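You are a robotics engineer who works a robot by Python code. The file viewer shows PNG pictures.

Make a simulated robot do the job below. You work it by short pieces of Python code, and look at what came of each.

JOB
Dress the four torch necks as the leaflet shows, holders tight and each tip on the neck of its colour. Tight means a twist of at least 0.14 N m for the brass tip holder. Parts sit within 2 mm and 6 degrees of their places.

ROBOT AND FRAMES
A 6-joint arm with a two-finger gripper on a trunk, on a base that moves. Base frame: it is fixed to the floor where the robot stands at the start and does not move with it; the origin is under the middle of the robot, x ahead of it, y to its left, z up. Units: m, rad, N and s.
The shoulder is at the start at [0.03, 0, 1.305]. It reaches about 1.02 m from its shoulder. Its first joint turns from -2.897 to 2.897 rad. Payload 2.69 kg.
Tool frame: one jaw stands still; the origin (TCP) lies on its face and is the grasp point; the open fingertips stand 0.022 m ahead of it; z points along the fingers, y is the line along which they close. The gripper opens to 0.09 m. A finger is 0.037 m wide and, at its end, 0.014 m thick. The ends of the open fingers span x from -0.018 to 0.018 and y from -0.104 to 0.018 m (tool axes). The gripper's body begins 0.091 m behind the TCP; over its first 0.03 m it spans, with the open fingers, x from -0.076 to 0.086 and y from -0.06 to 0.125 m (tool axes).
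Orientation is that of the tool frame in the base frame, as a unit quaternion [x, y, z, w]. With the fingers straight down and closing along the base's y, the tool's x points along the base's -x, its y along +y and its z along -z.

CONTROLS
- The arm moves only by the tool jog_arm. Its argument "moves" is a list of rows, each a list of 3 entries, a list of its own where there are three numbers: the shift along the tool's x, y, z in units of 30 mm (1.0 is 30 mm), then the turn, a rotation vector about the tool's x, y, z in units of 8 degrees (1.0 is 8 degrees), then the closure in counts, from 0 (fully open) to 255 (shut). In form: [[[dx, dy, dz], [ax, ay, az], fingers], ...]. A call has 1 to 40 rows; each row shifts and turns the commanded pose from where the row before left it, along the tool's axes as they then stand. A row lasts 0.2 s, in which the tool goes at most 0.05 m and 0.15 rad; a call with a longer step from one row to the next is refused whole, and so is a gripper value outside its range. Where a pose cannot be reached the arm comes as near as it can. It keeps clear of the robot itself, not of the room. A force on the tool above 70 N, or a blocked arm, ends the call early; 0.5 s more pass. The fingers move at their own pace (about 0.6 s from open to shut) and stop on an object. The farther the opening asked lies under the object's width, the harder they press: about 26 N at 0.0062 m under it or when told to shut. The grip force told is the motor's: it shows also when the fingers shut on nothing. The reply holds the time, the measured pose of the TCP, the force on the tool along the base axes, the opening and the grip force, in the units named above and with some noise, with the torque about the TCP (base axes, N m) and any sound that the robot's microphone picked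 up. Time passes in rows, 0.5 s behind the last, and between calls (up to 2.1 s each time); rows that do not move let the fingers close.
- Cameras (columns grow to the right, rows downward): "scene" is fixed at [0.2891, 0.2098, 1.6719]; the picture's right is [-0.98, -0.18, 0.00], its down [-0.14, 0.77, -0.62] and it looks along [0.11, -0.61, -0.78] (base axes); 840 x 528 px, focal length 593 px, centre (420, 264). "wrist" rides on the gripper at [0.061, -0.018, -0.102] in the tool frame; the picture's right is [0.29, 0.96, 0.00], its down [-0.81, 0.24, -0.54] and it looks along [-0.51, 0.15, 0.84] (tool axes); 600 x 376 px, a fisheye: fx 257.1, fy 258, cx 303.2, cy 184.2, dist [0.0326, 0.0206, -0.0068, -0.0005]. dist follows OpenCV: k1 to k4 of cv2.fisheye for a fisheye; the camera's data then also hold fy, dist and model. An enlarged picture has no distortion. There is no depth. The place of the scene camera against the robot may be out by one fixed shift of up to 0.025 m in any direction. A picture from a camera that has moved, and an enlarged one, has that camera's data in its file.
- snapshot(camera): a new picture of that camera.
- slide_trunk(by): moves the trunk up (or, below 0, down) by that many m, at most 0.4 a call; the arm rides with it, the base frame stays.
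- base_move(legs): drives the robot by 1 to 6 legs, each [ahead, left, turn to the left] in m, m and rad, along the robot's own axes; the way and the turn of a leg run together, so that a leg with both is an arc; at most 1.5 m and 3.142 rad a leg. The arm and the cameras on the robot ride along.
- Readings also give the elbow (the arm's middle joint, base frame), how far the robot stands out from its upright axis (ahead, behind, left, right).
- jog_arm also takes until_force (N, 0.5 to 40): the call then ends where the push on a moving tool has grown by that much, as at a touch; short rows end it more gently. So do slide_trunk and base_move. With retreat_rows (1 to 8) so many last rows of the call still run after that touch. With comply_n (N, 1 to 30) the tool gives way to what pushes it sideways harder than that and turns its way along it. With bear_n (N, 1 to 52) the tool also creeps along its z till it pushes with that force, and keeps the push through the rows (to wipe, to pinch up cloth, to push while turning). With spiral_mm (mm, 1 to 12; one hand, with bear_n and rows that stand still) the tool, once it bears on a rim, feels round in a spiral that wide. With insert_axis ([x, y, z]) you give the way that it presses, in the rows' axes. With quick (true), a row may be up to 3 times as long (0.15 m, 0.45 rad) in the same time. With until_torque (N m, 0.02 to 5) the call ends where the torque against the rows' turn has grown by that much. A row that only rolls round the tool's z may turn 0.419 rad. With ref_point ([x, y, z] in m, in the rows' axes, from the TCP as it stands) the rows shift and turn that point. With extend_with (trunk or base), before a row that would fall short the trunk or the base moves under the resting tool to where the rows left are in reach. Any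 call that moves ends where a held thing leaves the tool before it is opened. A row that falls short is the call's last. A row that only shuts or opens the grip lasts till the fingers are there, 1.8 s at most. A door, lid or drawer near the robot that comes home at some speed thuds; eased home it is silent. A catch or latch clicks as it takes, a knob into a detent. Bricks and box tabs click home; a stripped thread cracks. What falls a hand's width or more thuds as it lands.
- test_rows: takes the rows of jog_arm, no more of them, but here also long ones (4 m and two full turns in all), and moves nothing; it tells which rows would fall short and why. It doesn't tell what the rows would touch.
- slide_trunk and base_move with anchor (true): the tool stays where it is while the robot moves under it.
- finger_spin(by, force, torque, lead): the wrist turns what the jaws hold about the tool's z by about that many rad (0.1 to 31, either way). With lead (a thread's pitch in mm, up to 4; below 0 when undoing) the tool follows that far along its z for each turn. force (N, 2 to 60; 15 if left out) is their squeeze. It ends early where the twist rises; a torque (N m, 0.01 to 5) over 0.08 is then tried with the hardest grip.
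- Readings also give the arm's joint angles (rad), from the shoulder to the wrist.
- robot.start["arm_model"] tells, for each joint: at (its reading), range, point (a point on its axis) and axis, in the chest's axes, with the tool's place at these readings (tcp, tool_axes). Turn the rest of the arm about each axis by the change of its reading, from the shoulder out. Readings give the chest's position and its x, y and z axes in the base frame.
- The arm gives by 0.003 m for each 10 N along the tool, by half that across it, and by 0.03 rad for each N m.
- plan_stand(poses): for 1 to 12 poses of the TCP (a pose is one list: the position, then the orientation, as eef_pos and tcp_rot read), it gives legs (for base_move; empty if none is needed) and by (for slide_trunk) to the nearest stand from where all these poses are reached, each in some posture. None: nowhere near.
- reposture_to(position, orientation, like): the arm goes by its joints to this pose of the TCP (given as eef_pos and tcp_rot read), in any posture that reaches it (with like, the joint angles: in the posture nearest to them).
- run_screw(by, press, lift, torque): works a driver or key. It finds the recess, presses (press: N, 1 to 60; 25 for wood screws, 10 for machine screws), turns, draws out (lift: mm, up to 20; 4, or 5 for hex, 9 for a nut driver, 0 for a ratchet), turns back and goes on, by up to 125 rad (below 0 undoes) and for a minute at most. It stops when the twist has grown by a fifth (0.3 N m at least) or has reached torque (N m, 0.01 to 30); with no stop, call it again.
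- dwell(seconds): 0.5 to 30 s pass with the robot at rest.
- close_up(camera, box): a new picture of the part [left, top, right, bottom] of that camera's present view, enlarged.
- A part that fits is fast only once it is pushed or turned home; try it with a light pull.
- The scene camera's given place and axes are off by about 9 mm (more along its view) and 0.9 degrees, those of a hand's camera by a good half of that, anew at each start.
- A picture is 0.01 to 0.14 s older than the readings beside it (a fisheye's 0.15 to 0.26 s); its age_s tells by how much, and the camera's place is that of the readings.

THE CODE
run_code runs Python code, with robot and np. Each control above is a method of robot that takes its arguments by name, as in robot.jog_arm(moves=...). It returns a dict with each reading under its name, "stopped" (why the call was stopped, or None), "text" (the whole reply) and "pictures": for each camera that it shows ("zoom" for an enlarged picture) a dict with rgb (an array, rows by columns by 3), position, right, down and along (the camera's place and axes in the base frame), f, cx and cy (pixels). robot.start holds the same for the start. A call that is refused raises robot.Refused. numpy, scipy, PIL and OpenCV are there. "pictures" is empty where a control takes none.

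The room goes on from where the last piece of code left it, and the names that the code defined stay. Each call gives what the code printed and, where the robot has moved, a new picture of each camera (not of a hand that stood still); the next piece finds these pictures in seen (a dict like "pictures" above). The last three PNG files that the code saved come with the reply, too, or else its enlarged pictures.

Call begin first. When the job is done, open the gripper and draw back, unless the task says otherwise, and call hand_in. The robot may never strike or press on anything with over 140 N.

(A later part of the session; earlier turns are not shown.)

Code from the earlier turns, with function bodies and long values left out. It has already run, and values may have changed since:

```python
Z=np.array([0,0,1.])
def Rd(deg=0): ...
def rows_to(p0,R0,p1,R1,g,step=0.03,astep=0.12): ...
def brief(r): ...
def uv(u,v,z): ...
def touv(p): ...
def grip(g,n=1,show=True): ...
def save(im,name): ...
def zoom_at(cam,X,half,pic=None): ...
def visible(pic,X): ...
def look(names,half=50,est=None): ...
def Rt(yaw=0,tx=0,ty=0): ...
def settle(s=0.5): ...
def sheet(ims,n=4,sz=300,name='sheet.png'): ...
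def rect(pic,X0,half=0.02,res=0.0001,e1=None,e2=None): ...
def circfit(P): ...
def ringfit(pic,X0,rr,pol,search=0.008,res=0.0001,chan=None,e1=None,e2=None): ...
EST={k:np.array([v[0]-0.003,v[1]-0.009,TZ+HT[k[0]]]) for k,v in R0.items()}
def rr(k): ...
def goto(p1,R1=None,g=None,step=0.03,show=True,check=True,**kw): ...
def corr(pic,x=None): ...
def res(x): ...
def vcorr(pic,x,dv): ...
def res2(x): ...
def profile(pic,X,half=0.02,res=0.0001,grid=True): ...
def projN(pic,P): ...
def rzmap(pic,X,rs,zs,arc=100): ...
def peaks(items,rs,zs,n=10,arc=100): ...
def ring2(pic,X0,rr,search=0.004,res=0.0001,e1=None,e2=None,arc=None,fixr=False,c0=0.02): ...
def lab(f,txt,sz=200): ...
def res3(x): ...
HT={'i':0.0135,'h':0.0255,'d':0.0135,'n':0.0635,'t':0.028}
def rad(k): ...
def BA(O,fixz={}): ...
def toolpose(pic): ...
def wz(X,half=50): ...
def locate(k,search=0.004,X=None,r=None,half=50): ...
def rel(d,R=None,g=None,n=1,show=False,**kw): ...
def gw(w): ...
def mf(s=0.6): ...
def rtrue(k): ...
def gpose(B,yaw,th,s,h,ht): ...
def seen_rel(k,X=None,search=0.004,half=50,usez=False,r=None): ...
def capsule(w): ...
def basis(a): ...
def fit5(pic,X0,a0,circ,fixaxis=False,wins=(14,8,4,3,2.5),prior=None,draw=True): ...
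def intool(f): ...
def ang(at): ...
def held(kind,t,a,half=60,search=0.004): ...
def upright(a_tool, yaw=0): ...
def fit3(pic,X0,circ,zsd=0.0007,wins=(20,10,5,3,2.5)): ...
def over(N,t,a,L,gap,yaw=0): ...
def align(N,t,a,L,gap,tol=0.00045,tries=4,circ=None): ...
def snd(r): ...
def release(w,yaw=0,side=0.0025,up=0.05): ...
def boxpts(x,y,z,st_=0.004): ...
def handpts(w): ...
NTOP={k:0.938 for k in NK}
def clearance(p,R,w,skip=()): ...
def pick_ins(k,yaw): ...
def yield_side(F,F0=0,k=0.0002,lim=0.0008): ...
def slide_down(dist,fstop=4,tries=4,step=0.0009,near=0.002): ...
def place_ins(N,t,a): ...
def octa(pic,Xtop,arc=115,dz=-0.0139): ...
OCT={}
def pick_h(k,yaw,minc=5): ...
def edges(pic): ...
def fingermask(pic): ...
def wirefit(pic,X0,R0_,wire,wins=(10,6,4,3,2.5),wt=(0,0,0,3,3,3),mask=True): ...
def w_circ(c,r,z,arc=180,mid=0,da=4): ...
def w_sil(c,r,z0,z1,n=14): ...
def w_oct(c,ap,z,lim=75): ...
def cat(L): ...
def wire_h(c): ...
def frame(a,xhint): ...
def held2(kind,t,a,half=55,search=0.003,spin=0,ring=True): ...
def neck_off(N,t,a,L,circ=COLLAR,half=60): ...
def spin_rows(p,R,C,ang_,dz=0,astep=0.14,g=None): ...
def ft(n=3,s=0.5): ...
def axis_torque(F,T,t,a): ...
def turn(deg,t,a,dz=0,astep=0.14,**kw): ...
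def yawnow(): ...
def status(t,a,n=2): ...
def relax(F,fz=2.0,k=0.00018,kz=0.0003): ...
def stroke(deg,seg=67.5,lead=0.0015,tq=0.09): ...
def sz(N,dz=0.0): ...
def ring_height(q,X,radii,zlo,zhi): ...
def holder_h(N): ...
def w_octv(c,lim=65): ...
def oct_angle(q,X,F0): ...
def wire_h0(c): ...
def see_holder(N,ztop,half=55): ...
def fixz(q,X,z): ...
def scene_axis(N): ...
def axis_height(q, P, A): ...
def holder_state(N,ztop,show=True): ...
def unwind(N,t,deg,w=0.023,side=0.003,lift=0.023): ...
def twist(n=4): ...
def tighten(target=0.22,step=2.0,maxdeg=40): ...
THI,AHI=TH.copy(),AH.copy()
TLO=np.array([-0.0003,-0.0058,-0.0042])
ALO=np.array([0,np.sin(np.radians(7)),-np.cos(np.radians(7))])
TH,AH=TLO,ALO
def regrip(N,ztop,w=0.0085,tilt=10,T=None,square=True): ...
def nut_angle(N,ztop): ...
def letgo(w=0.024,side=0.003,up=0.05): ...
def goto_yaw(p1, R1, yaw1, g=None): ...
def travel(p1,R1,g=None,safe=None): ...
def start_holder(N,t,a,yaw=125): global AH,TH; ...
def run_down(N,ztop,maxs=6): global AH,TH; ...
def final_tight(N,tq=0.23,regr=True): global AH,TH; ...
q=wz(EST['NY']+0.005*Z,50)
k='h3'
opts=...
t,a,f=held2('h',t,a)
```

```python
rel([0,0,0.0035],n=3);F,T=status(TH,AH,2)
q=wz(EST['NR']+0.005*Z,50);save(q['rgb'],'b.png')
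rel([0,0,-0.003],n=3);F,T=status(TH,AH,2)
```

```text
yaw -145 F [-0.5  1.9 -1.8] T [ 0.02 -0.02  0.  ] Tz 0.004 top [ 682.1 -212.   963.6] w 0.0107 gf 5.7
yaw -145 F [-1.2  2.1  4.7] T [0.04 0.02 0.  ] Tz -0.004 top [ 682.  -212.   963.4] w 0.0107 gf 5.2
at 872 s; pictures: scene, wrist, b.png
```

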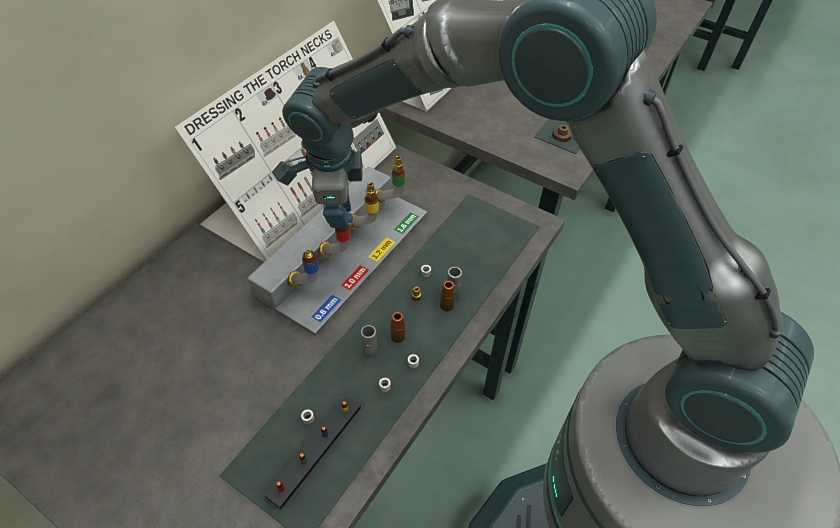

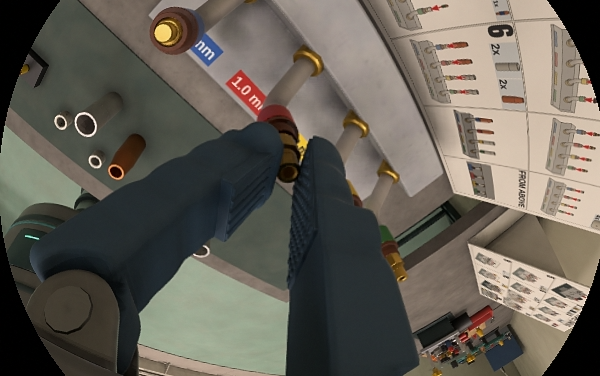

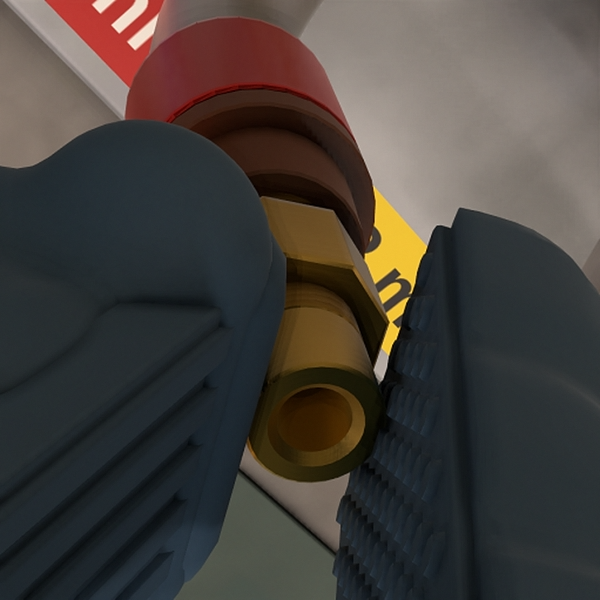

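```python
rel([0,0,0.001]);TH=TH-AH*0.0025
ok=run_down('NR',0.9598);print(ok)
if ok: print(final_tight('NR'))
q=wz(EST['NR']+0.005*Z,50);save(q['rgb'],'b.png')
```

```text
back down [  0.4  -0.9 -21.6] 0.95
holder in tool [ 0.8 -8.5  7. ] top [ 683.9 -212.7  961.2] flat off 0.5 0.45 0.81
yaw 57 F [-3.6  0.2  0.3] T [ 0.06  0.11 -0.01] Tz 0.003 top [ 683.6 -213.6  958.7] w 0.0116 gf 14.7
yaw -10 F [-1.2  3.  -0.1] T [ 0.11  0.01 -0.02] Tz -0.007 top [ 682.5 -212.5  957.9] w 0.0116 gf 14.3
yaw -77 F [2.1 3.4 0.1] T [ 0.06 -0.02 -0.03] Tz -0.012 top [ 682.2 -211.1  958.9] w 0.0116 gf 13.9
yaw -145 F [ 3.4 -2.6  0.4] T [-0.02 -0.01  0.01] Tz 0.023 top [ 685.3 -211.4  957.5] w 0.0116 gf 14.0
stroke 0 270 False 0.9587
 back down [ -1.2  -0.3 -22.7] 0.93
holder in tool [-0.2 -7.3 -0.1] top [ 683.3 -213.6  958.7] flat off 0.5 0.41 0.64
yaw 58 F [1.8 2.6 0.1] T [0.09 0.   0.03] Tz 0.015 top [ 684.5 -212.2  957.9] w 0.0115 gf 13.2
yaw -9 F [ 0.8 -0.1  0.2] T [ 0.02 -0.06 -0.02] Tz -0.024 top [ 683.6 -213.4  959.1] w 0.0115 gf 13.6
yaw -77 F [ 0.2 -2.1 -0.5] T [-0.02 -0.1  -0.03] Tz -0.040 top [ 684.8 -212.8  957.4] w 0.0115 gf 14.1
yaw -144 F [-1.8 -3.5  0. ] T [-0.09  0.01  0.01] Tz -0.004 top [ 684.2 -213.5  957. ] w 0.0111 gf 13.4
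stroke 1 270 False 0.9575
 back down [ -1.3  -0.5 -22.4] 0.96
holder in tool [ 0.4 -9.7  0.5] top [ 682.9 -212.6  958. ] flat off 1.5 0.37 0.68
yaw 59 F [-3.3  2.1 -0.3] T [ 0.06  0.02 -0.01] Tz -0.004 top [ 683. -213.  958.] w 0.0119 gf 14.9
yaw -8 F [-2.8  4.   1.8] T [ 0.1   0.04 -0.02] Tz 0.002 top [ 682.7 -211.4  956.2] w 0.0119 gf 14.3
yaw -75 F [5.  3.4 0.4] T [ 0.03 -0.1  -0.02] Tz -0.001 top [ 683.2 -211.3  957.1] w 0.0119 gf 14.7
yaw -143 F [ 3.2 -1.  -0. ] T [-0.04  0.01  0.  ] Tz 0.014 top [ 683.8 -211.7  955.9] w 0.0119 gf 14.1
stroke 2 270 False 0.9564
 back down [ -1.6  -1.1 -22.8] 0.95
holder in tool [ 0.9 -9.2  0.2] top [ 682.1 -213.8  956. ] flat off 1.5 0.43 0.75
yaw 83 F [-3.6 -0.9  1.6] T [ 0.05  0.12 -0.02] Tz -0.008 top [ 683.4 -213.9  956.8] w 0.0116 gf 12.5
yaw 38 F [-3.9  3.  -0.2] T [0.05 0.04 0.  ] Tz 0.014 top [ 681.9 -212.7  956.5] w 0.0114 gf 11.9
yaw -7 F [0.5 3.8 0.1] T [0.13 0.01 0.  ] Tz 0.006 top [ 682.6 -212.6  956.2] w 0.0111 gf 12.7
yaw -52 F [3.2 4.3 1. ] T [ 0.09 -0.09 -0.01] Tz 0.005 top [ 682.6 -211.8  955. ] w 0.0111 gf 12.5
yaw -97 F [4.9 0.8 0. ] T [-0.01 -0.12 -0.02] Tz -0.006 top [ 683.3 -210.3  955.4] w 0.0111 gf 11.7
yaw -142 F [ 4.5 -4.3 -0.2] T [-0.05 -0.05  0.03] Tz 0.044 top [ 685.1 -212.   955.6] w 0.0111 gf 11.6
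stroke 3 270 False 0.9553
 back down [ -1.5  -1.5 -21.2] 0.95
holder in tool [ 0.6 -8.5  2.2] top [ 684.2 -212.1  955. ] flat off 0.5 0.42 0.7
yaw 84 F [-2.9  1.1  0. ] T [-0.01  0.01  0.05] Tz 0.052 top [ 683.  -213.1  952.6] w 0.0115 gf 13.9
yaw 58 F [0.4 1.3 1.6] T [ 0.08  0.   -0.02] Tz -0.026 top [ 682.9 -211.9  954.9] w 0.0115 gf 13.6
['stopped in row 4: the torque grew by the amount asked; the commanded pose is now the measured one']
stroke 4 71 True 0.955
True
holder in tool [-0.6 -8.3 -0.1] top [ 683.2 -211.8  955.1] flat off 1.5 0.48 0.72
yaw 60 F [1.4 0.1 0.1] T [0.1  0.04 0.01] Tz 0.003 top [ 683.5 -212.3  954.6] w 0.0152 gf 25.6
holder in tool [-0.2 -5.7 -5. ] top [ 683.1 -211.9  955.8] flat off -0.5 0.37 0.83
holder in tool [-0.4 -5.7 -4.6] top [ 683.  -212.2  955.1] flat off 1.5 0.42 0.75
 turned 19.4 nut 14.0 -> -3.6 w 0.0152 [1.3 1.  1.4] []
holder in tool [-0.4 -5.7 -4.5] top [ 683.2 -211.7  954.7] flat off 3.5 0.44 0.76
 turned 19.6 nut -3.6 -> -21.2 w 0.0152 [0.  4.8 0.6] []
holder in tool [-1.1 -6.1 -3.9] top [ 683.3 -211.8  955.7] flat off 13.5 0.39 0.84
 turned 20.0 nut -21.2 -> 13.4 w 0.0161 [1.9 1.5 2. ] []
holder in tool [-2.1 -6.  -2.8] top [ 684.  -212.5  954.4] flat off -12.5 0.35 0.87
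 turned 19.9 nut 13.4 -> 12.5 w 0.0157 [4.2 2.7 3.4] []
holder in tool [-1.8 -5.7 -1.9] top [ 683.6 -211.4  954.9] flat off 4.5 0.34 0.84
 turned 19.5 nut 12.5 -> 9.8 w 0.0135 [0.1 1.  5.6] []
False
at 1049 s; pictures: scene, wrist, b.png
```

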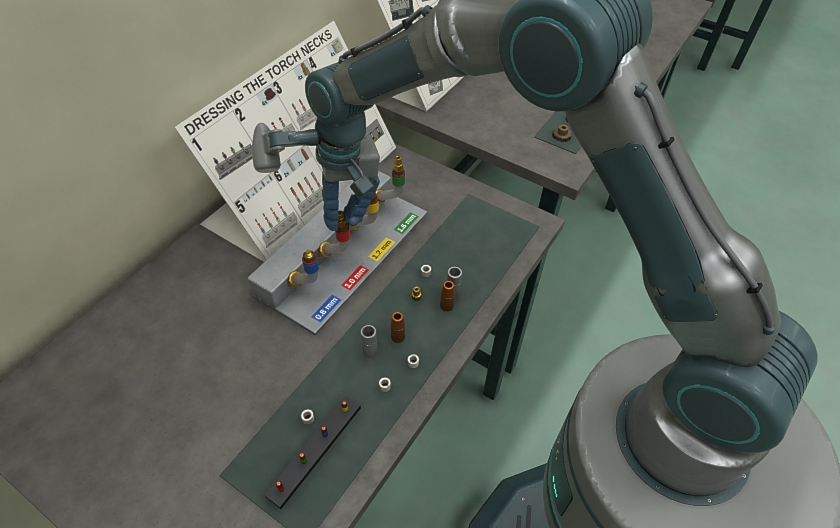

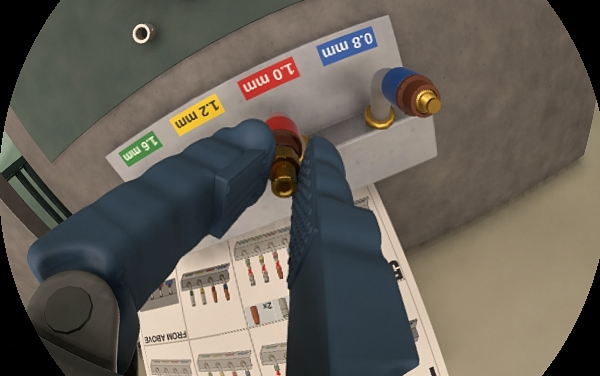

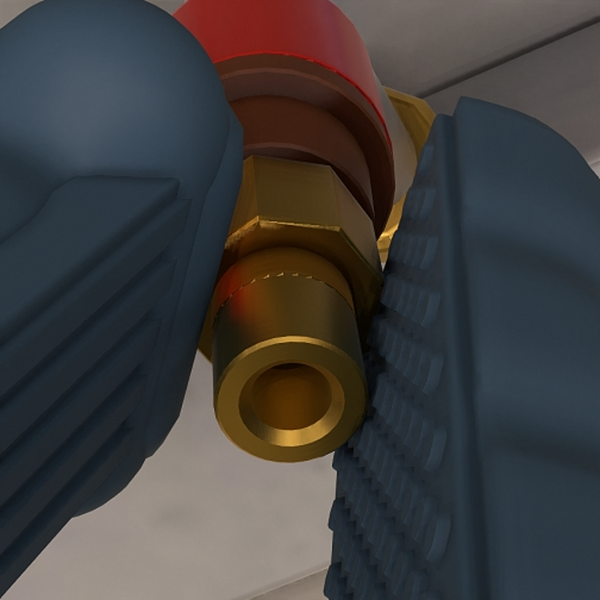

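```python
def check_tight(N,tq=0.23):
    global TH,AH
    grip(gw(0.024),show=False);rel(Rd(yawnow())[:,1]*0.003);settle()
    TH,AH=TLO,ALO
    regrip(N,0.9548,w=0,tilt=7)
    status(TH,AH,3);a0=nut_angle(N,0.9548)
    y0=yawnow();r=turn(-10,TH,AH,astep=0.02,until_torque=tq);d=y0-yawnow();s=snd(r);F,T=ft(1)
    a1=nut_angle(N,0.9548);print(' turned',round(d,1),'nut',a0,'->',a1,'w',r['gripper_width'],np.round(F,1),s)
    return bool(r['stopped'])
print(check_tight('NR'))
q=wz(EST['NR']+0.005*Z,50);save(q['rgb'],'b.png')
```

```text
holder in tool [-1.9 -7.7 -4.5] top [ 682.4 -213.3  955.2] flat off 6.5 0.39 0.74
yaw -34 F [-1.5 -0.6  1.2] T [ 0.03 -0.03  0.  ] Tz 0.003 top [ 683.7 -212.9  954.4] w 0.0151 gf 26.1
holder in tool [-0.1 -5.7 -4.6] top [ 683.5 -211.5  955.2] flat off -0.5 0.38 0.8
holder in tool [ 0.4 -5.8 -4.5] top [ 683.2 -211.6  955.1] flat off 3.5 0.33 0.82
 turned 6.5 nut 10.7 -> 8.3 w 0.0151 [-0.5 -0.2 -0. ] ['stopped in row 8: the torque grew by the amount asked; the commanded pose is now the measured one']
True
at 1060 s; pictures: scene, wrist, b.png
```

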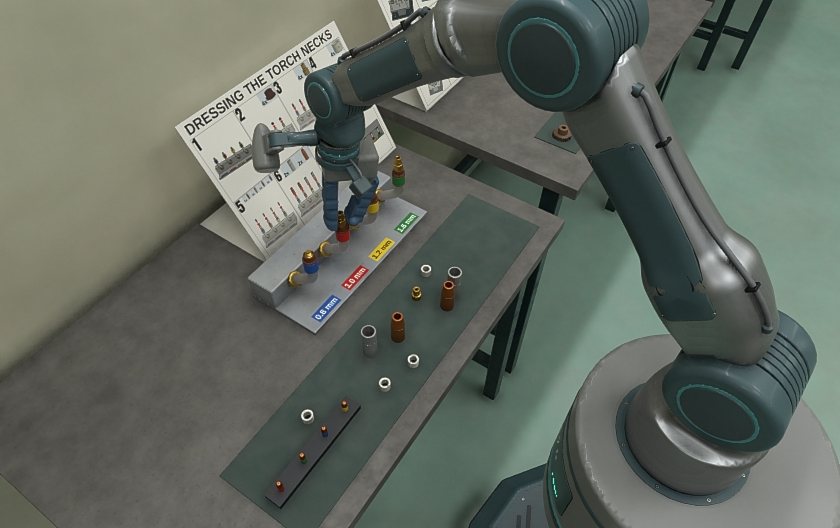

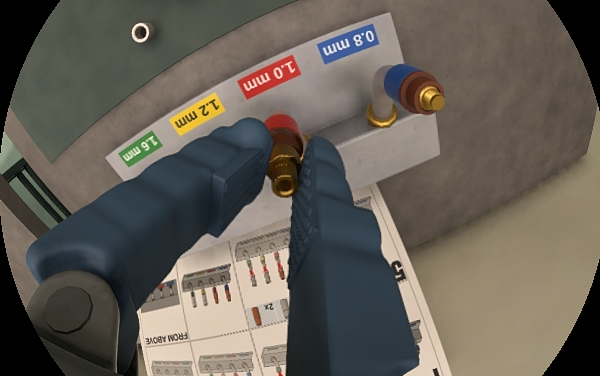

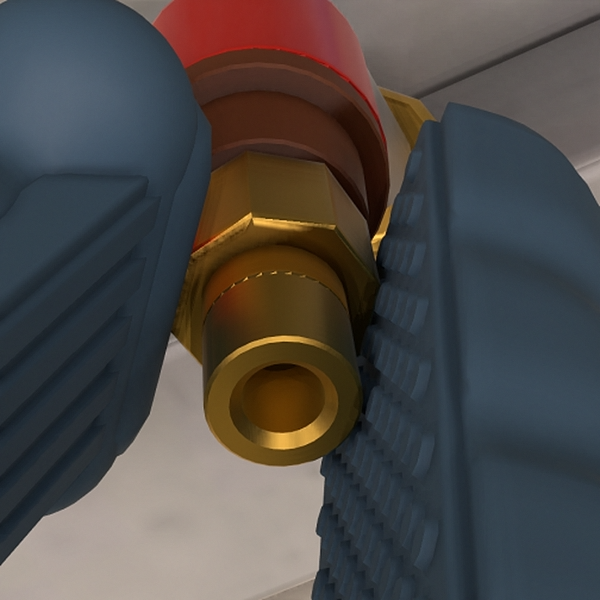

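```python
letgo();NTOP['NR']=0.955
t,a,f=pick_h('h4',88.9)
t,a,f=held2('h',t,a);save(f['vis'],'b.png')
assert f['inl']>0.65 and abs(ang(a)[1]-11)<3
F=start_holder('NB',t,a)
```

```text
[] t=1062.4 p=[0.5528, -0.4599, 1.0002] F=[-0.2, 0.1, 0.1] T=[0.02, 0.03, -0.02] w=0.0244 gf=0.1 stop=None
clear (13.7, 'nC1')
to go [ -1.6  -0.2 -23.1] 0.96 0.005955696252549786 (44, 0.79)
to go [-0.5 -1.2 -5.3] 0.93
t=1074.0 p=[0.4004, -0.4379, 0.8149] F=[-0.2, -0.2, -0.1] T=[0.02, 0.01, -0.02] w=0.0194 gf=0.0 stop=None
left [ 0.1  0.4 -0.8]
t=1075.6 p=[0.4003, -0.4376, 0.8148] F=[0.7, 0.0, 1.7] T=[0.01, -0.03, -0.03] w=0.0113 gf=7.0 stop=None
held [-0.21 -4.93  3.07] [-0.7 12.2] world axis [-3.8  0.9] 0.78
t=1077.0 p=[0.4011, -0.4375, 0.8289] F=[-0.1, -0.2, -0.1] T=[-0.02, 0.01, 0.0] w=0.0113 gf=7.3 stop=None
held [-0.56 -4.87  3.56] [-0.7 11.3] world axis [-2.8  0.8] 0.81
spin clearance (16.6, 'NR')
held [-1.72 -4.53  5.22] [-2.5 12.4] world axis [-2.2  1.1] 0.73
 off [-0.65  0.59 -3.97] 0.77
 off [ 0.03 -0.06 -2.25] 0.79
t=1086.4 p=[0.5754, -0.3891, 0.967] F=[-0.4, -0.2, 1.7] T=[-0.03, 0.05, -0.02] w=0.0107 gf=7.5 stop=stopped in row 13: the force on the tool changed by as much as was asked; the commanded pose now lies on the row's line, as far along as the tool got
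on stud [ 0.6 -0.4  4.3] [-2.2   0.29  1.31]
yaw 125 F [-3.   0.7  1.8] T [-0.02  0.07  0.  ] Tz -0.006 top [ 685.4 -128.2  962.6] w 0.0107 gf 6.8
yaw 80 F [-3.2 -0.1  1.6] T [0.03 0.03 0.02] Tz 0.026 top [ 684.  -127.7  961.5] w 0.0107 gf 7.3
yaw 35 F [-1.4  4.2  2. ] T [0.03 0.01 0.03] Tz 0.030 top [ 683.8 -127.8  961.1] w 0.0107 gf 7.1
yaw -10 F [0.3 3.8 1.6] T [0.08 0.01 0.03] Tz 0.036 top [ 683.7 -127.1  961.2] w 0.0107 gf 6.7
yaw -55 F [1.5 1.4 2. ] T [ 0.02 -0.04 -0.05] Tz -0.046 top [ 683.6 -126.1  961.3] w 0.0107 gf 6.7
yaw -100 F [3.2 1.5 1.5] T [ 0.02 -0.04  0.04] Tz 0.051 top [ 683.7 -126.   960.7] w 0.0107 gf 6.6
yaw -145 F [2.3 0.3 1.5] T [ 0.01  0.02 -0.02] Tz -0.011 top [ 684.4 -127.4  962. ] w 0.0107 gf 7.3
yaw -145 F [ 2.  -2.1 -4.5] T [-0.04 -0.03  0.02] Tz 0.025 top [ 684.3 -127.4  962.5] w 0.0107 gf 6.7
at 1104 s; pictures: scene, wrist, b.png, a.png
```

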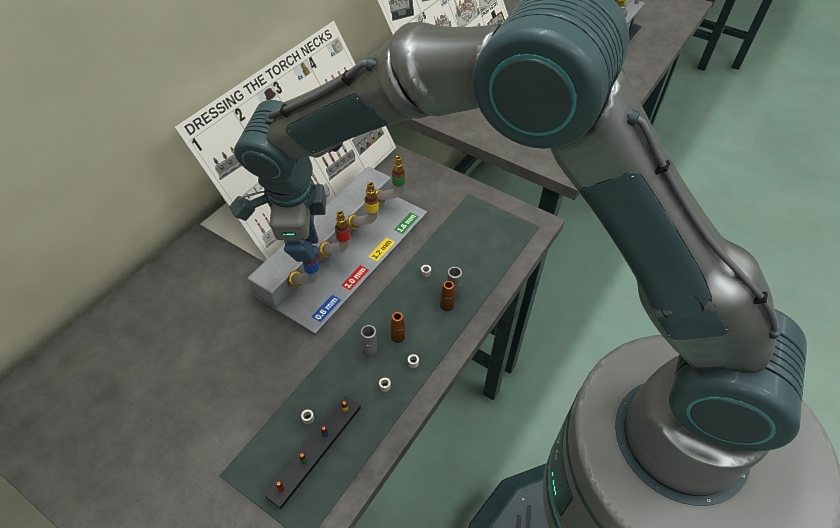

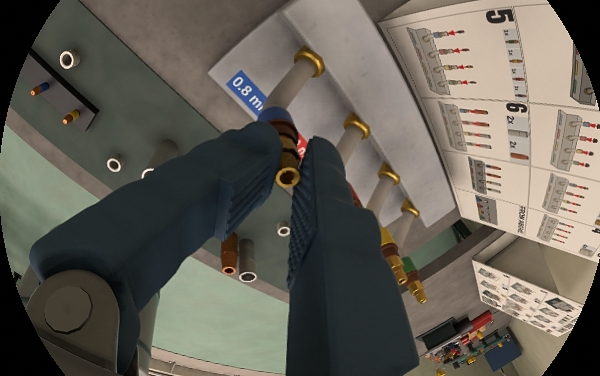

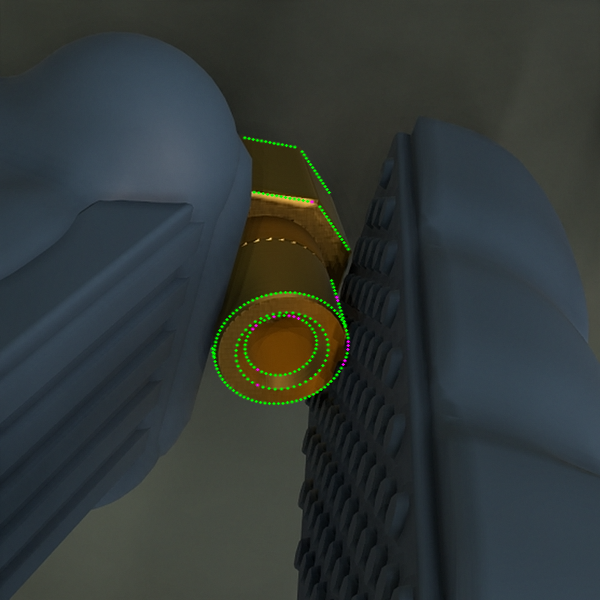

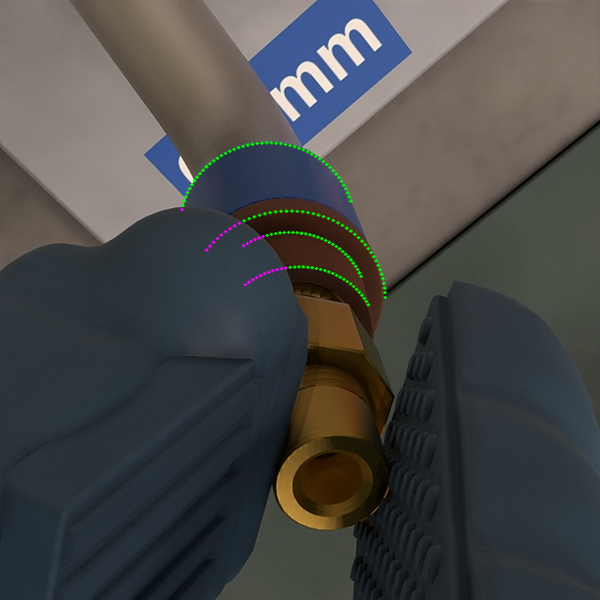

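```python
ok=run_down('NB',0.9598);print(ok)
if ok:
    grip(gw(0.024),show=False);rel(Rd(yawnow())[:,1]*0.003);settle()
    TH,AH=TLO,ALO;regrip('NB',0.9548,w=0,tilt=7);status(TH,AH,2);a0=nut_angle('NB',0.9548)
    y0=yawnow();r=turn(-55,TH,AH,astep=0.025,until_torque=0.23);d=y0-yawnow();s=snd(r);F,T=ft(1)
    a1=nut_angle('NB',0.9548);print(' turned',round(d,1),'nut',a0,'->',a1,'w',r['gripper_width'],np.round(F,1),s)
    print(check_tight('NB'))
q=wz(EST['NB']+0.005*Z,50);save(q['rgb'],'b.png')
```

```text
back down [  1.6  -3.6 -19.7] 0.89
holder in tool [-2.  -8.   6.9] top [ 684.2 -128.6  960.1] flat off 1.5 0.42 0.73
yaw 59 F [-2.   1.2 -0.2] T [ 0.05  0.13 -0.01] Tz -0.006 top [ 683.  -129.3  958.4] w 0.0117 gf 14.7
yaw -9 F [-1.   6.5 -0.1] T [ 0.13 -0.02  0.01] Tz 0.030 top [ 683.9 -126.5  958.8] w 0.0117 gf 14.0
yaw -76 F [ 3.3  4.7 -0.1] T [ 0.05 -0.03 -0.03] Tz -0.006 top [ 684.1 -126.8  957.9] w 0.0117 gf 14.3
yaw -144 F [ 6.8 -1.2 -0.1] T [-0.02 -0.02 -0.02] Tz 0.010 top [ 687.1 -126.   956.9] w 0.0117 gf 14.6
stroke 0 270 False 0.9587
 back down [ -0.7  -0.9 -22.5] 0.91
holder in tool [ 0.  -7.9 -0.7] top [ 683.1 -127.6  958.4] flat off 0.5 0.42 0.71
yaw 59 F [ 4.  -1.4  0.2] T [0.03 0.03 0.02] Tz 0.009 top [ 684.8 -127.6  959.5] w 0.0116 gf 11.2
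yaw -8 F [-0.6 -1.1  1.6] T [0.08 0.01 0.01] Tz 0.010 top [ 684.  -127.6  958.1] w 0.0114 gf 10.6
yaw -75 F [-2.9 -6.2 -0. ] T [-0.13 -0.07  0.  ] Tz -0.032 top [ 683.7 -127.8  957.7] w 0.0114 gf 11.3
yaw -143 F [-1.   0.3 -0.2] T [-0.05  0.   -0.03] Tz -0.034 top [ 684.3 -127.2  958.4] w 0.0114 gf 11.6
stroke 1 270 False 0.9575
 back down [ -0.6   0.5 -22.1] 0.91
holder in tool [ 1.2 -8.   1.8] top [ 683.7 -127.4  957. ] flat off 1.5 0.4 0.72
yaw 61 F [-1.5  2.1 -0.2] T [ 0.08  0.05 -0.02] Tz -0.021 top [ 684.  -128.3  958.5] w 0.0114 gf 10.6
yaw -7 F [2.  0.3 0.3] T [ 0.09 -0.07 -0.03] Tz -0.039 top [ 682.9 -127.7  958. ] w 0.0114 gf 10.8
yaw -74 F [-0.   1.6  0.2] T [-0.02 -0.03 -0.05] Tz -0.042 top [ 683.6 -126.7  957.5] w 0.0114 gf 10.4
yaw -142 F [ 4.3  1.2 -0.3] T [ 0.02 -0.09 -0.01] Tz 0.012 top [ 683.3 -126.8  957.5] w 0.0114 gf 10.4
stroke 2 270 False 0.9564
 back down [  0.4  -1.6 -20.2] 0.93
holder in tool [-0.3 -8.5  3.1] top [ 682.7 -127.3  956.2] flat off 0.5 0.44 0.7
yaw 84 F [ 3.  -1.7  0.1] T [0.   0.05 0.  ] Tz 0.001 top [ 684.4 -127.4  955.3] w 0.0117 gf 12.2
yaw 39 F [-1.   3.7 -0.1] T [0.07 0.01 0.02] Tz 0.018 top [ 684.3 -128.1  956.5] w 0.0113 gf 12.4
yaw -6 F [-3.6  1.3  1.6] T [0.12 0.01 0.06] Tz 0.079 top [ 683.5 -127.2  957. ] w 0.0118 gf 12.3
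yaw -51 F [1.6 1.9 1.1] T [ 0.   -0.08 -0.03] Tz -0.024 top [ 684.4 -126.9  955.6] w 0.0113 gf 11.8
yaw -96 F [ 2.9  1.5 -0. ] T [-0.02 -0.09  0.02] Tz 0.033 top [ 683.8 -126.8  956.3] w 0.0113 gf 11.8
yaw -141 F [ 3.4 -2.3  0. ] T [-0.1  -0.03  0.  ] Tz 0.012 top [ 684.4 -127.2  956.4] w 0.0113 gf 12.1
stroke 3 270 False 0.9553
 back down [ -0.  -1. -22.] 0.91
holder in tool [-0.  -7.7  1.2] top [ 683.7 -127.7  956.1] flat off 0.5 0.44 0.72
yaw 85 F [-2.3  2.7  0.2] T [0.06 0.06 0.01] Tz 0.003 top [ 684.3 -128.5  955.4] w 0.0113 gf 13.8
yaw 45 F [-0.3  0.4  1.1] T [ 0.05 -0.01 -0.02] Tz -0.019 top [ 683.6 -127.4  955.2] w 0.0115 gf 14.4
['stopped in row 6: the torque grew by the amount asked; the commanded pose is now the measured one']
stroke 4 85 True 0.9549
True
holder in tool [-1.7 -8.1  1.2] top [ 684.4 -125.7  955.8] flat off 1.5 0.49 0.69
yaw 46 F [ 1.  -0.1  1.4] T [ 0.06  0.   -0.  ] Tz -0.010 top [ 683.2 -126.4  954.4] w 0.0152 gf 26.1
holder in tool [ 0.4 -5.8 -5.3] top [ 683.5 -126.8  955.5] flat off -1.5 0.4 0.8
holder in tool [-0.  -5.7 -5.1] top [ 683.8 -127.3  955.9] flat off 2.5 0.42 0.79
 turned 3.3 nut -0.2 -> 0.5 w 0.0156 [ 0.7 -0.3  1.4] ['stopped in row 3: the torque grew by the amount asked; the commanded pose is now the measured one']
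holder in tool [ 0.3 -8.9 -5.4] top [ 684.2 -127.7  955.5] flat off 2.5 0.42 0.76
yaw 46 F [ 1.3 -0.7 -0. ] T [0.1  0.02 0.01] Tz 0.005 top [ 683.7 -128.4  953.7] w 0.0157 gf 26.2
holder in tool [-0.6 -5.7 -6.4] top [ 682.6 -127.4  954.8] flat off -0.5 0.4 0.82
holder in tool [-0.9 -5.7 -6.2] top [ 682.9 -126.9  956.4] flat off 2.5 0.48 0.82
 turned 4.3 nut 0.3 -> -1.2 w 0.0157 [-0.4  0.5 -0.4] ['stopped in row 5: the torque grew by the amount asked; the commanded pose is now the measured one']
True
at 1259 s; pictures: scene, wrist, b.png
```

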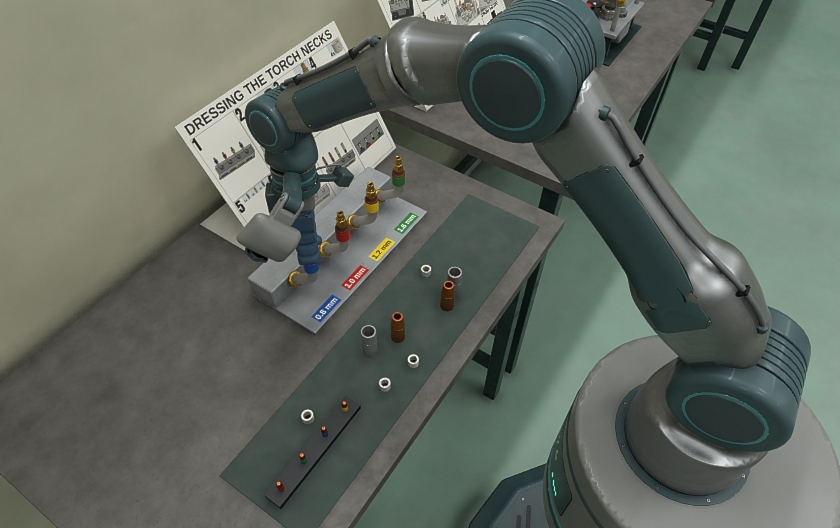

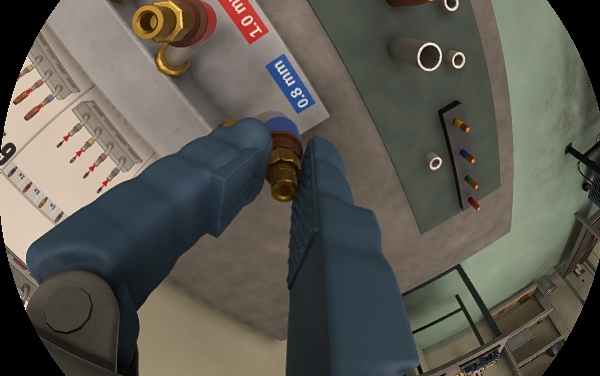

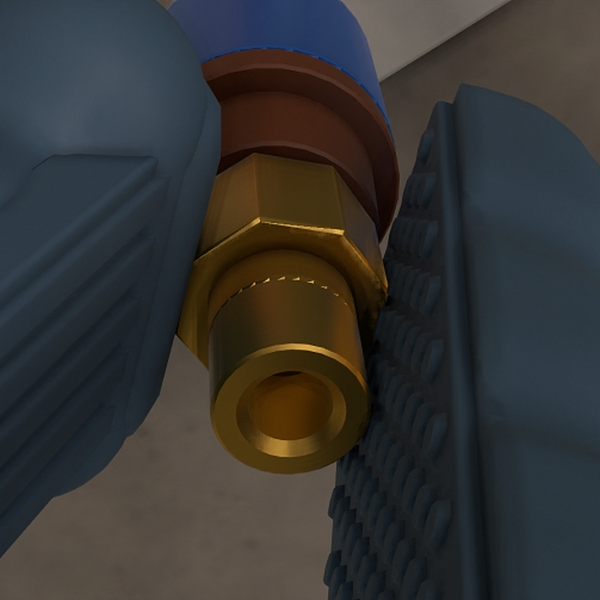

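```python
def low_grip(N,zt=-0.0035):
    global TH,AH
    grip(gw(0.024),show=False);rel(Rd(yawnow())[:,1]*0.003);settle()
    TH,AH=np.array([-0.0003,-0.0058,zt]),ALO
    regrip(N,0.9548,w=0,tilt=7);status(TH,AH,2)
def curve(N,tqs,deg=25):
    a0=nut_angle(N,0.9548)
    for tq in tqs:
        y0=yawnow();r=turn(-deg,TH,AH,astep=0.02,until_torque=tq);d=y0-yawnow();F,T=ft(2)
        a1=nut_angle(N,0.9548);print(f"  stop {tq}: fired {bool(r['stopped'])} hand {d:.1f} nut {(a0-a1+10)%45-10:.1f} w {r['gripper_width']} F {np.round(F,1)} Tz {axis_torque(F,T,TH,AH):.2f}",[x for x in snd(r) if 'grew' not in x]);a0=a1
        if not r['stopped']:break
        if np.linalg.norm(F[:2])>3: relax(F*[1,1,0],0)
low_grip('NB',-0.003)
curve('NB',[0.08,0.11,0.14,0.17,0.20,0.23])
q=wz(EST['NB']+0.005*Z,50);save(q['rgb'],'b.png')
```

```text
holder in tool [-0.8 -7.8 -6.5] top [ 683.7 -127.   955.2] flat off 2.5 0.46 0.78
yaw 44 F [ 2.  -4.6  0. ] T [ 0.    0.   -0.01] Tz -0.010 top [ 684.  -127.1  954.3] w 0.0152 gf 26.1
holder in tool [-0.4 -5.8 -3.9] top [ 682.6 -126.2  954.3] flat off 0.5 0.44 0.78
holder in tool [-0.3 -5.7 -3.9] top [ 682.6 -126.2  954.3] flat off 1.5 0.44 0.79
  stop 0.08: fired True hand 0.1 nut -0.9 w 0.0152 F [0.6 0.4 1.8] Tz -0.03 []
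holder in tool [-0.4 -5.7 -3.8] top [ 683.8 -126.8  954.9] flat off 0.5 0.41 0.79
  stop 0.11: fired True hand 0.2 nut 1.1 w 0.0152 F [0.1 0.8 2.1] Tz -0.04 []
holder in tool [-0.3 -5.6 -3.8] top [ 683.8 -127.   955.5] flat off 0.5 0.42 0.82
  stop 0.14: fired True hand 0.6 nut 0.6 w 0.0152 F [0.5 0.8 0. ] Tz -0.02 []
holder in tool [-0.4 -5.6 -3.6] top [ 683.5 -127.3  956. ] flat off 2.5 0.4 0.85
  stop 0.17: fired True hand 0.9 nut -1.1 w 0.0152 F [0.6 1.1 1.4] Tz -0.02 []
holder in tool [-0.4 -5.6 -3.6] top [ 683.6 -126.5  955.1] flat off 2.5 0.43 0.81
  stop 0.2: fired True hand 1.1 nut 0.9 w 0.0154 F [0.6 1.1 1.5] Tz -0.04 []
holder in tool [-0.3 -5.6 -3.4] top [ 682.9 -127.3  955.3] flat off 3.5 0.44 0.82
  stop 0.23: fired True hand 0.8 nut -0.2 w 0.0154 F [0.4 1.1 1.6] Tz 0.04 []
at 1277 s; pictures: scene, wrist, b.png
```

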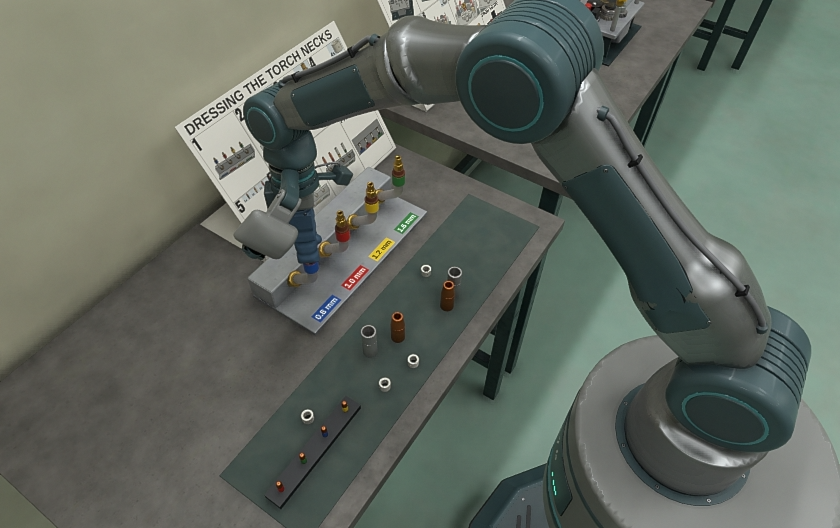

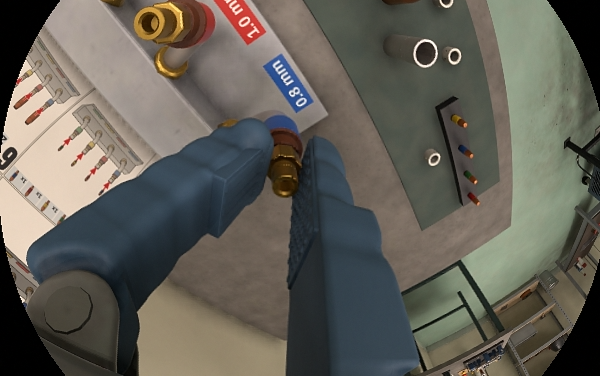

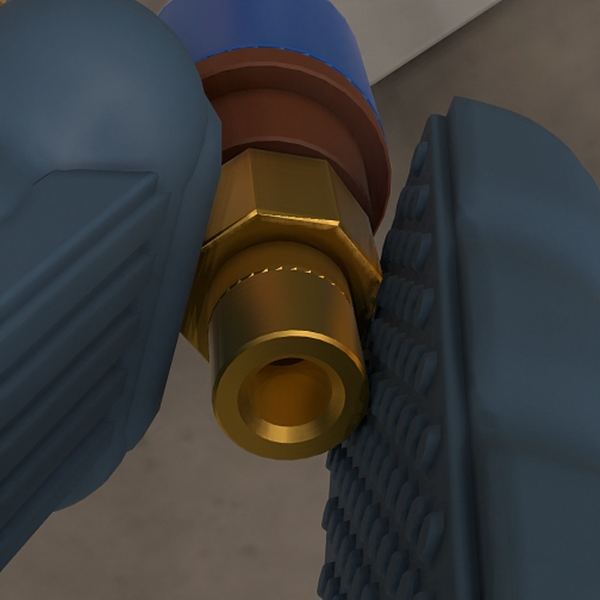

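```python
low_grip('NB',-0.004)
curve('NB',[0.23,0.26,0.29,0.32],deg=12)
q=wz(EST['NB']+0.005*Z,50);save(q['rgb'],'b.png')
```

```text
holder in tool [-0.5 -8.1 -4. ] top [ 683.7 -127.6  955.3] flat off 3.5 0.46 0.7
yaw 44 F [ 1.  -2.5  0.3] T [0.01 0.02 0.03] Tz 0.031 top [ 685.  -125.3  955.9] w 0.0151 gf 25.9
holder in tool [ 0.5 -5.8 -3.8] top [ 682.7 -126.7  955. ] flat off -0.5 0.42 0.78
holder in tool [ 0.4 -5.8 -3.4] top [ 683.1 -127.8  955.7] flat off 4.5 0.46 0.76
  stop 0.23: fired True hand 6.0 nut 0.9 w 0.0151 F [0.4 0.9 2. ] Tz 0.05 []
holder in tool [ 0.8 -6.2 -2.4] top [ 683.4 -126.7  954.4] flat off 12.5 0.45 0.82
  stop 0.26: fired False hand 11.5 nut 3.7 w 0.0151 F [1.7 1.3 4. ] Tz 0.11 []
at 1291 s; pictures: scene, wrist, b.png
```

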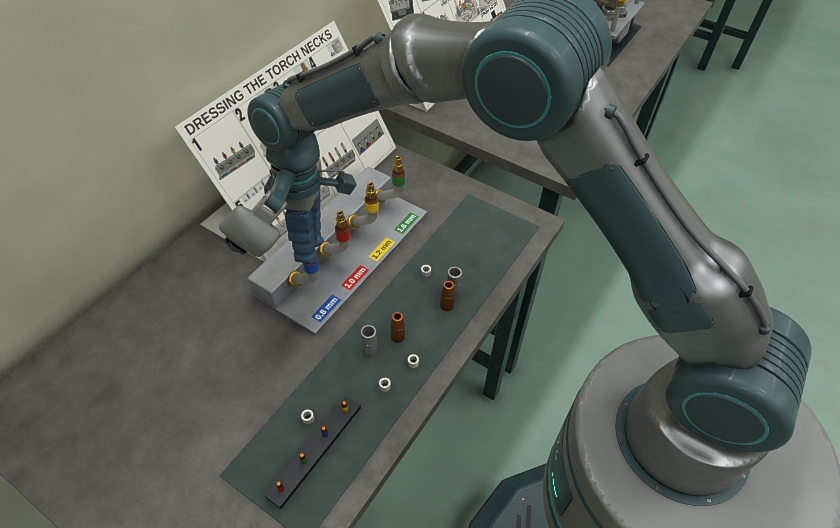

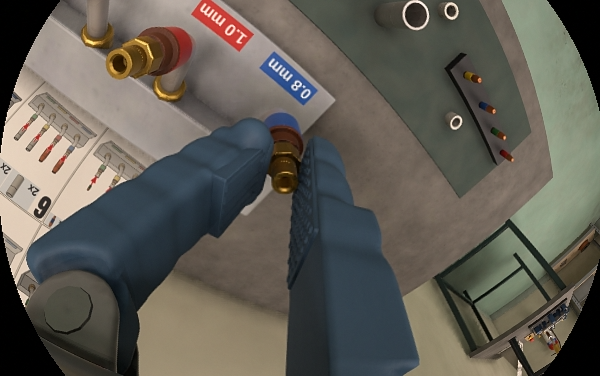

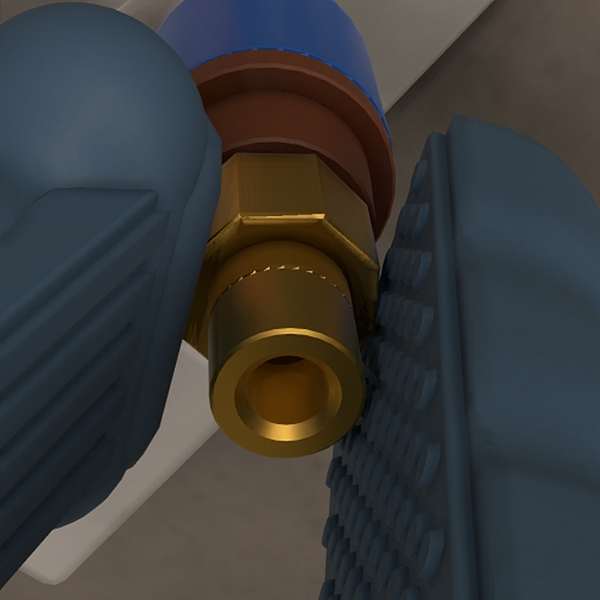

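```python
low_grip('NB',-0.004)
a0=nut_angle('NB',0.9548);print('nut',a0)
tot=0
for tq in [0.10,0.14,0.18,0.22,0.30,0.4]:
    y0=yawnow();r=turn(60-tot,TH,AH,astep=0.025,until_torque=tq);d=yawnow()-y0;tot+=d;F,T=ft(1)
    a1=nut_angle('NB',0.9548);print(f"  undo stop {tq}: fired {bool(r['stopped'])} hand {d:.1f} nut {a1} w {r['gripper_width']} F {np.round(F,1)}",[x for x in snd(r) if 'grew' not in x])
    if not r['stopped']:break
q=wz(EST['NB']+0.005*Z,50);save(q['rgb'],'b.png')
```

```text
holder in tool [ 0.  -8.5 -4. ] top [ 683.3 -127.2  954.2] flat off 12.5 0.43 0.8
yaw 38 F [ 0.8 -3.3 -0.2] T [ 0.02 -0.01 -0.02] Tz -0.014 top [ 683.6 -126.6  954.9] w 0.0151 gf 25.3
holder in tool [-0.3 -5.7 -4.4] top [ 683.7 -127.9  955. ] flat off 0.5 0.42 0.8
nut -6.1
Traceback (most recent call last):
  File "code84", line 6, in <module>
    y0=yawnow();r=turn(60-tot,TH,AH,astep=0.025,until_torque=tq);d=yawnow()-y0;tot+=d;F,T=ft(1)
                  ~~~~^^^^^^^^^^^^^^^^^^^^^^^^^^^^^^^^^^^^^^^^^^
  File "code53", line 12, in turn
    r=upd(robot.jog_arm(moves=spin_rows(p,R,C,np.radians(deg),dz,astep),**kw));return r
          ~~~~~~~~~~~~~^^^^^^^^^^^^^^^^^^^^^^^^^^^^^^^^^^^^^^^^^^^^^^^^^^^^^^
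Refused: the rows must be a list of 1 to 40 entries
at 1298 s; pictures: scene, wrist, 2169_zoom.png, 2178_zoom.png
```

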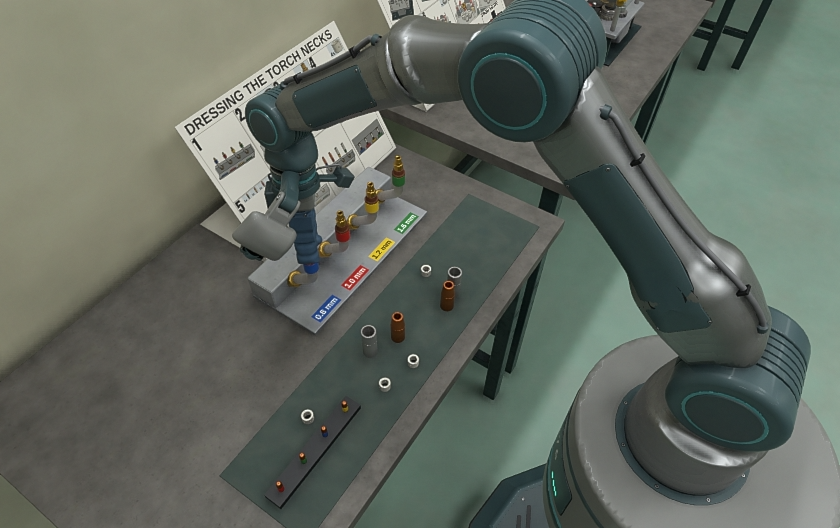

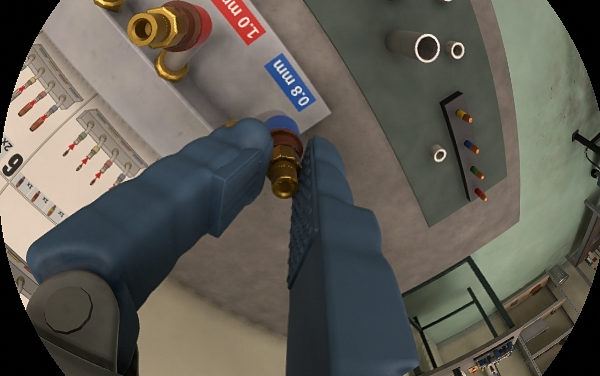

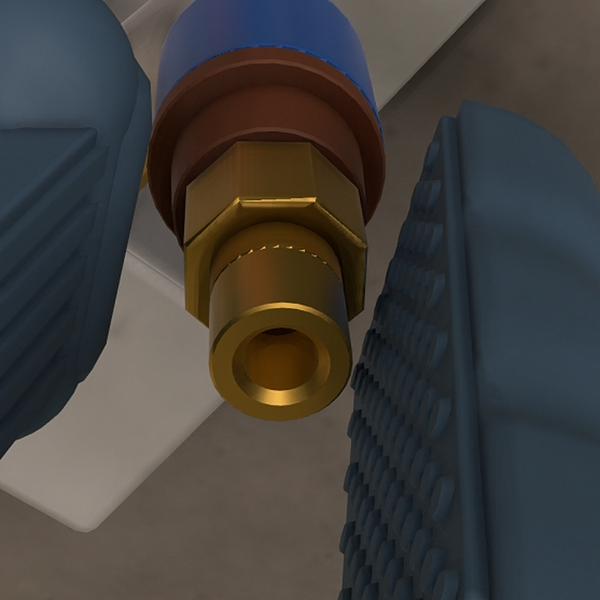

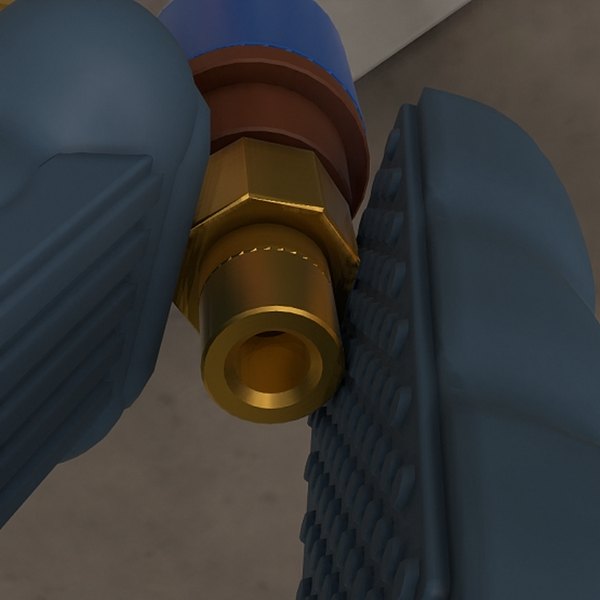

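```python
tot=0
for tq in [0.10,0.14,0.18,0.22,0.30,0.4]:
    y0=yawnow();r=turn(55-tot,TH,AH,astep=0.025,until_torque=tq);d=yawnow()-y0;tot+=d;F,T=ft(1)
    a1=nut_angle('NB',0.9548);print(f"  undo stop {tq}: fired {bool(r['stopped'])} hand {d:.1f} nut {a1} w {r['gripper_width']} F {np.round(F,1)}",[x for x in snd(r) if 'grew' not in x])
    if not r['stopped']:break
q=wz(EST['NB']+0.005*Z,50);save(q['rgb'],'b.png')
```

```text
holder in tool [-0.5 -5.6 -4.1] top [ 683.3 -126.6  954.1] flat off -0.5 0.45 0.79
  undo stop 0.1: fired True hand 1.8 nut -5.4 w 0.0151 F [0.2 0.1 1.5] []
holder in tool [-0.7 -5.6 -4. ] top [ 682.3 -127.6  955.5] flat off -1.5 0.44 0.77
  undo stop 0.14: fired True hand 0.6 nut -5.7 w 0.0151 F [ 0.3  0.8 -0.2] []
holder in tool [-0.8 -5.5 -4. ] top [ 682.9 -127.6  954.5] flat off -2.5 0.44 0.8
  undo stop 0.18: fired True hand 1.1 nut -5.8 w 0.0151 F [1.  0.5 1.6] []
holder in tool [-0.8 -5.5 -3.9] top [ 684.4 -126.9  955.1] flat off -2.5 0.4 0.84
  undo stop 0.22: fired True hand 1.8 nut -4.1 w 0.0151 F [0.7 0.9 1.6] []
holder in tool [-1.2 -5.7 -3.7] top [ 684.  -128.8  955. ] flat off -2.5 0.35 0.75
  undo stop 0.3: fired False hand 49.6 nut 0.4 w 0.0151 F [5.7 0.7 0. ] []
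at 1313 s; pictures: scene, wrist, b.png
```

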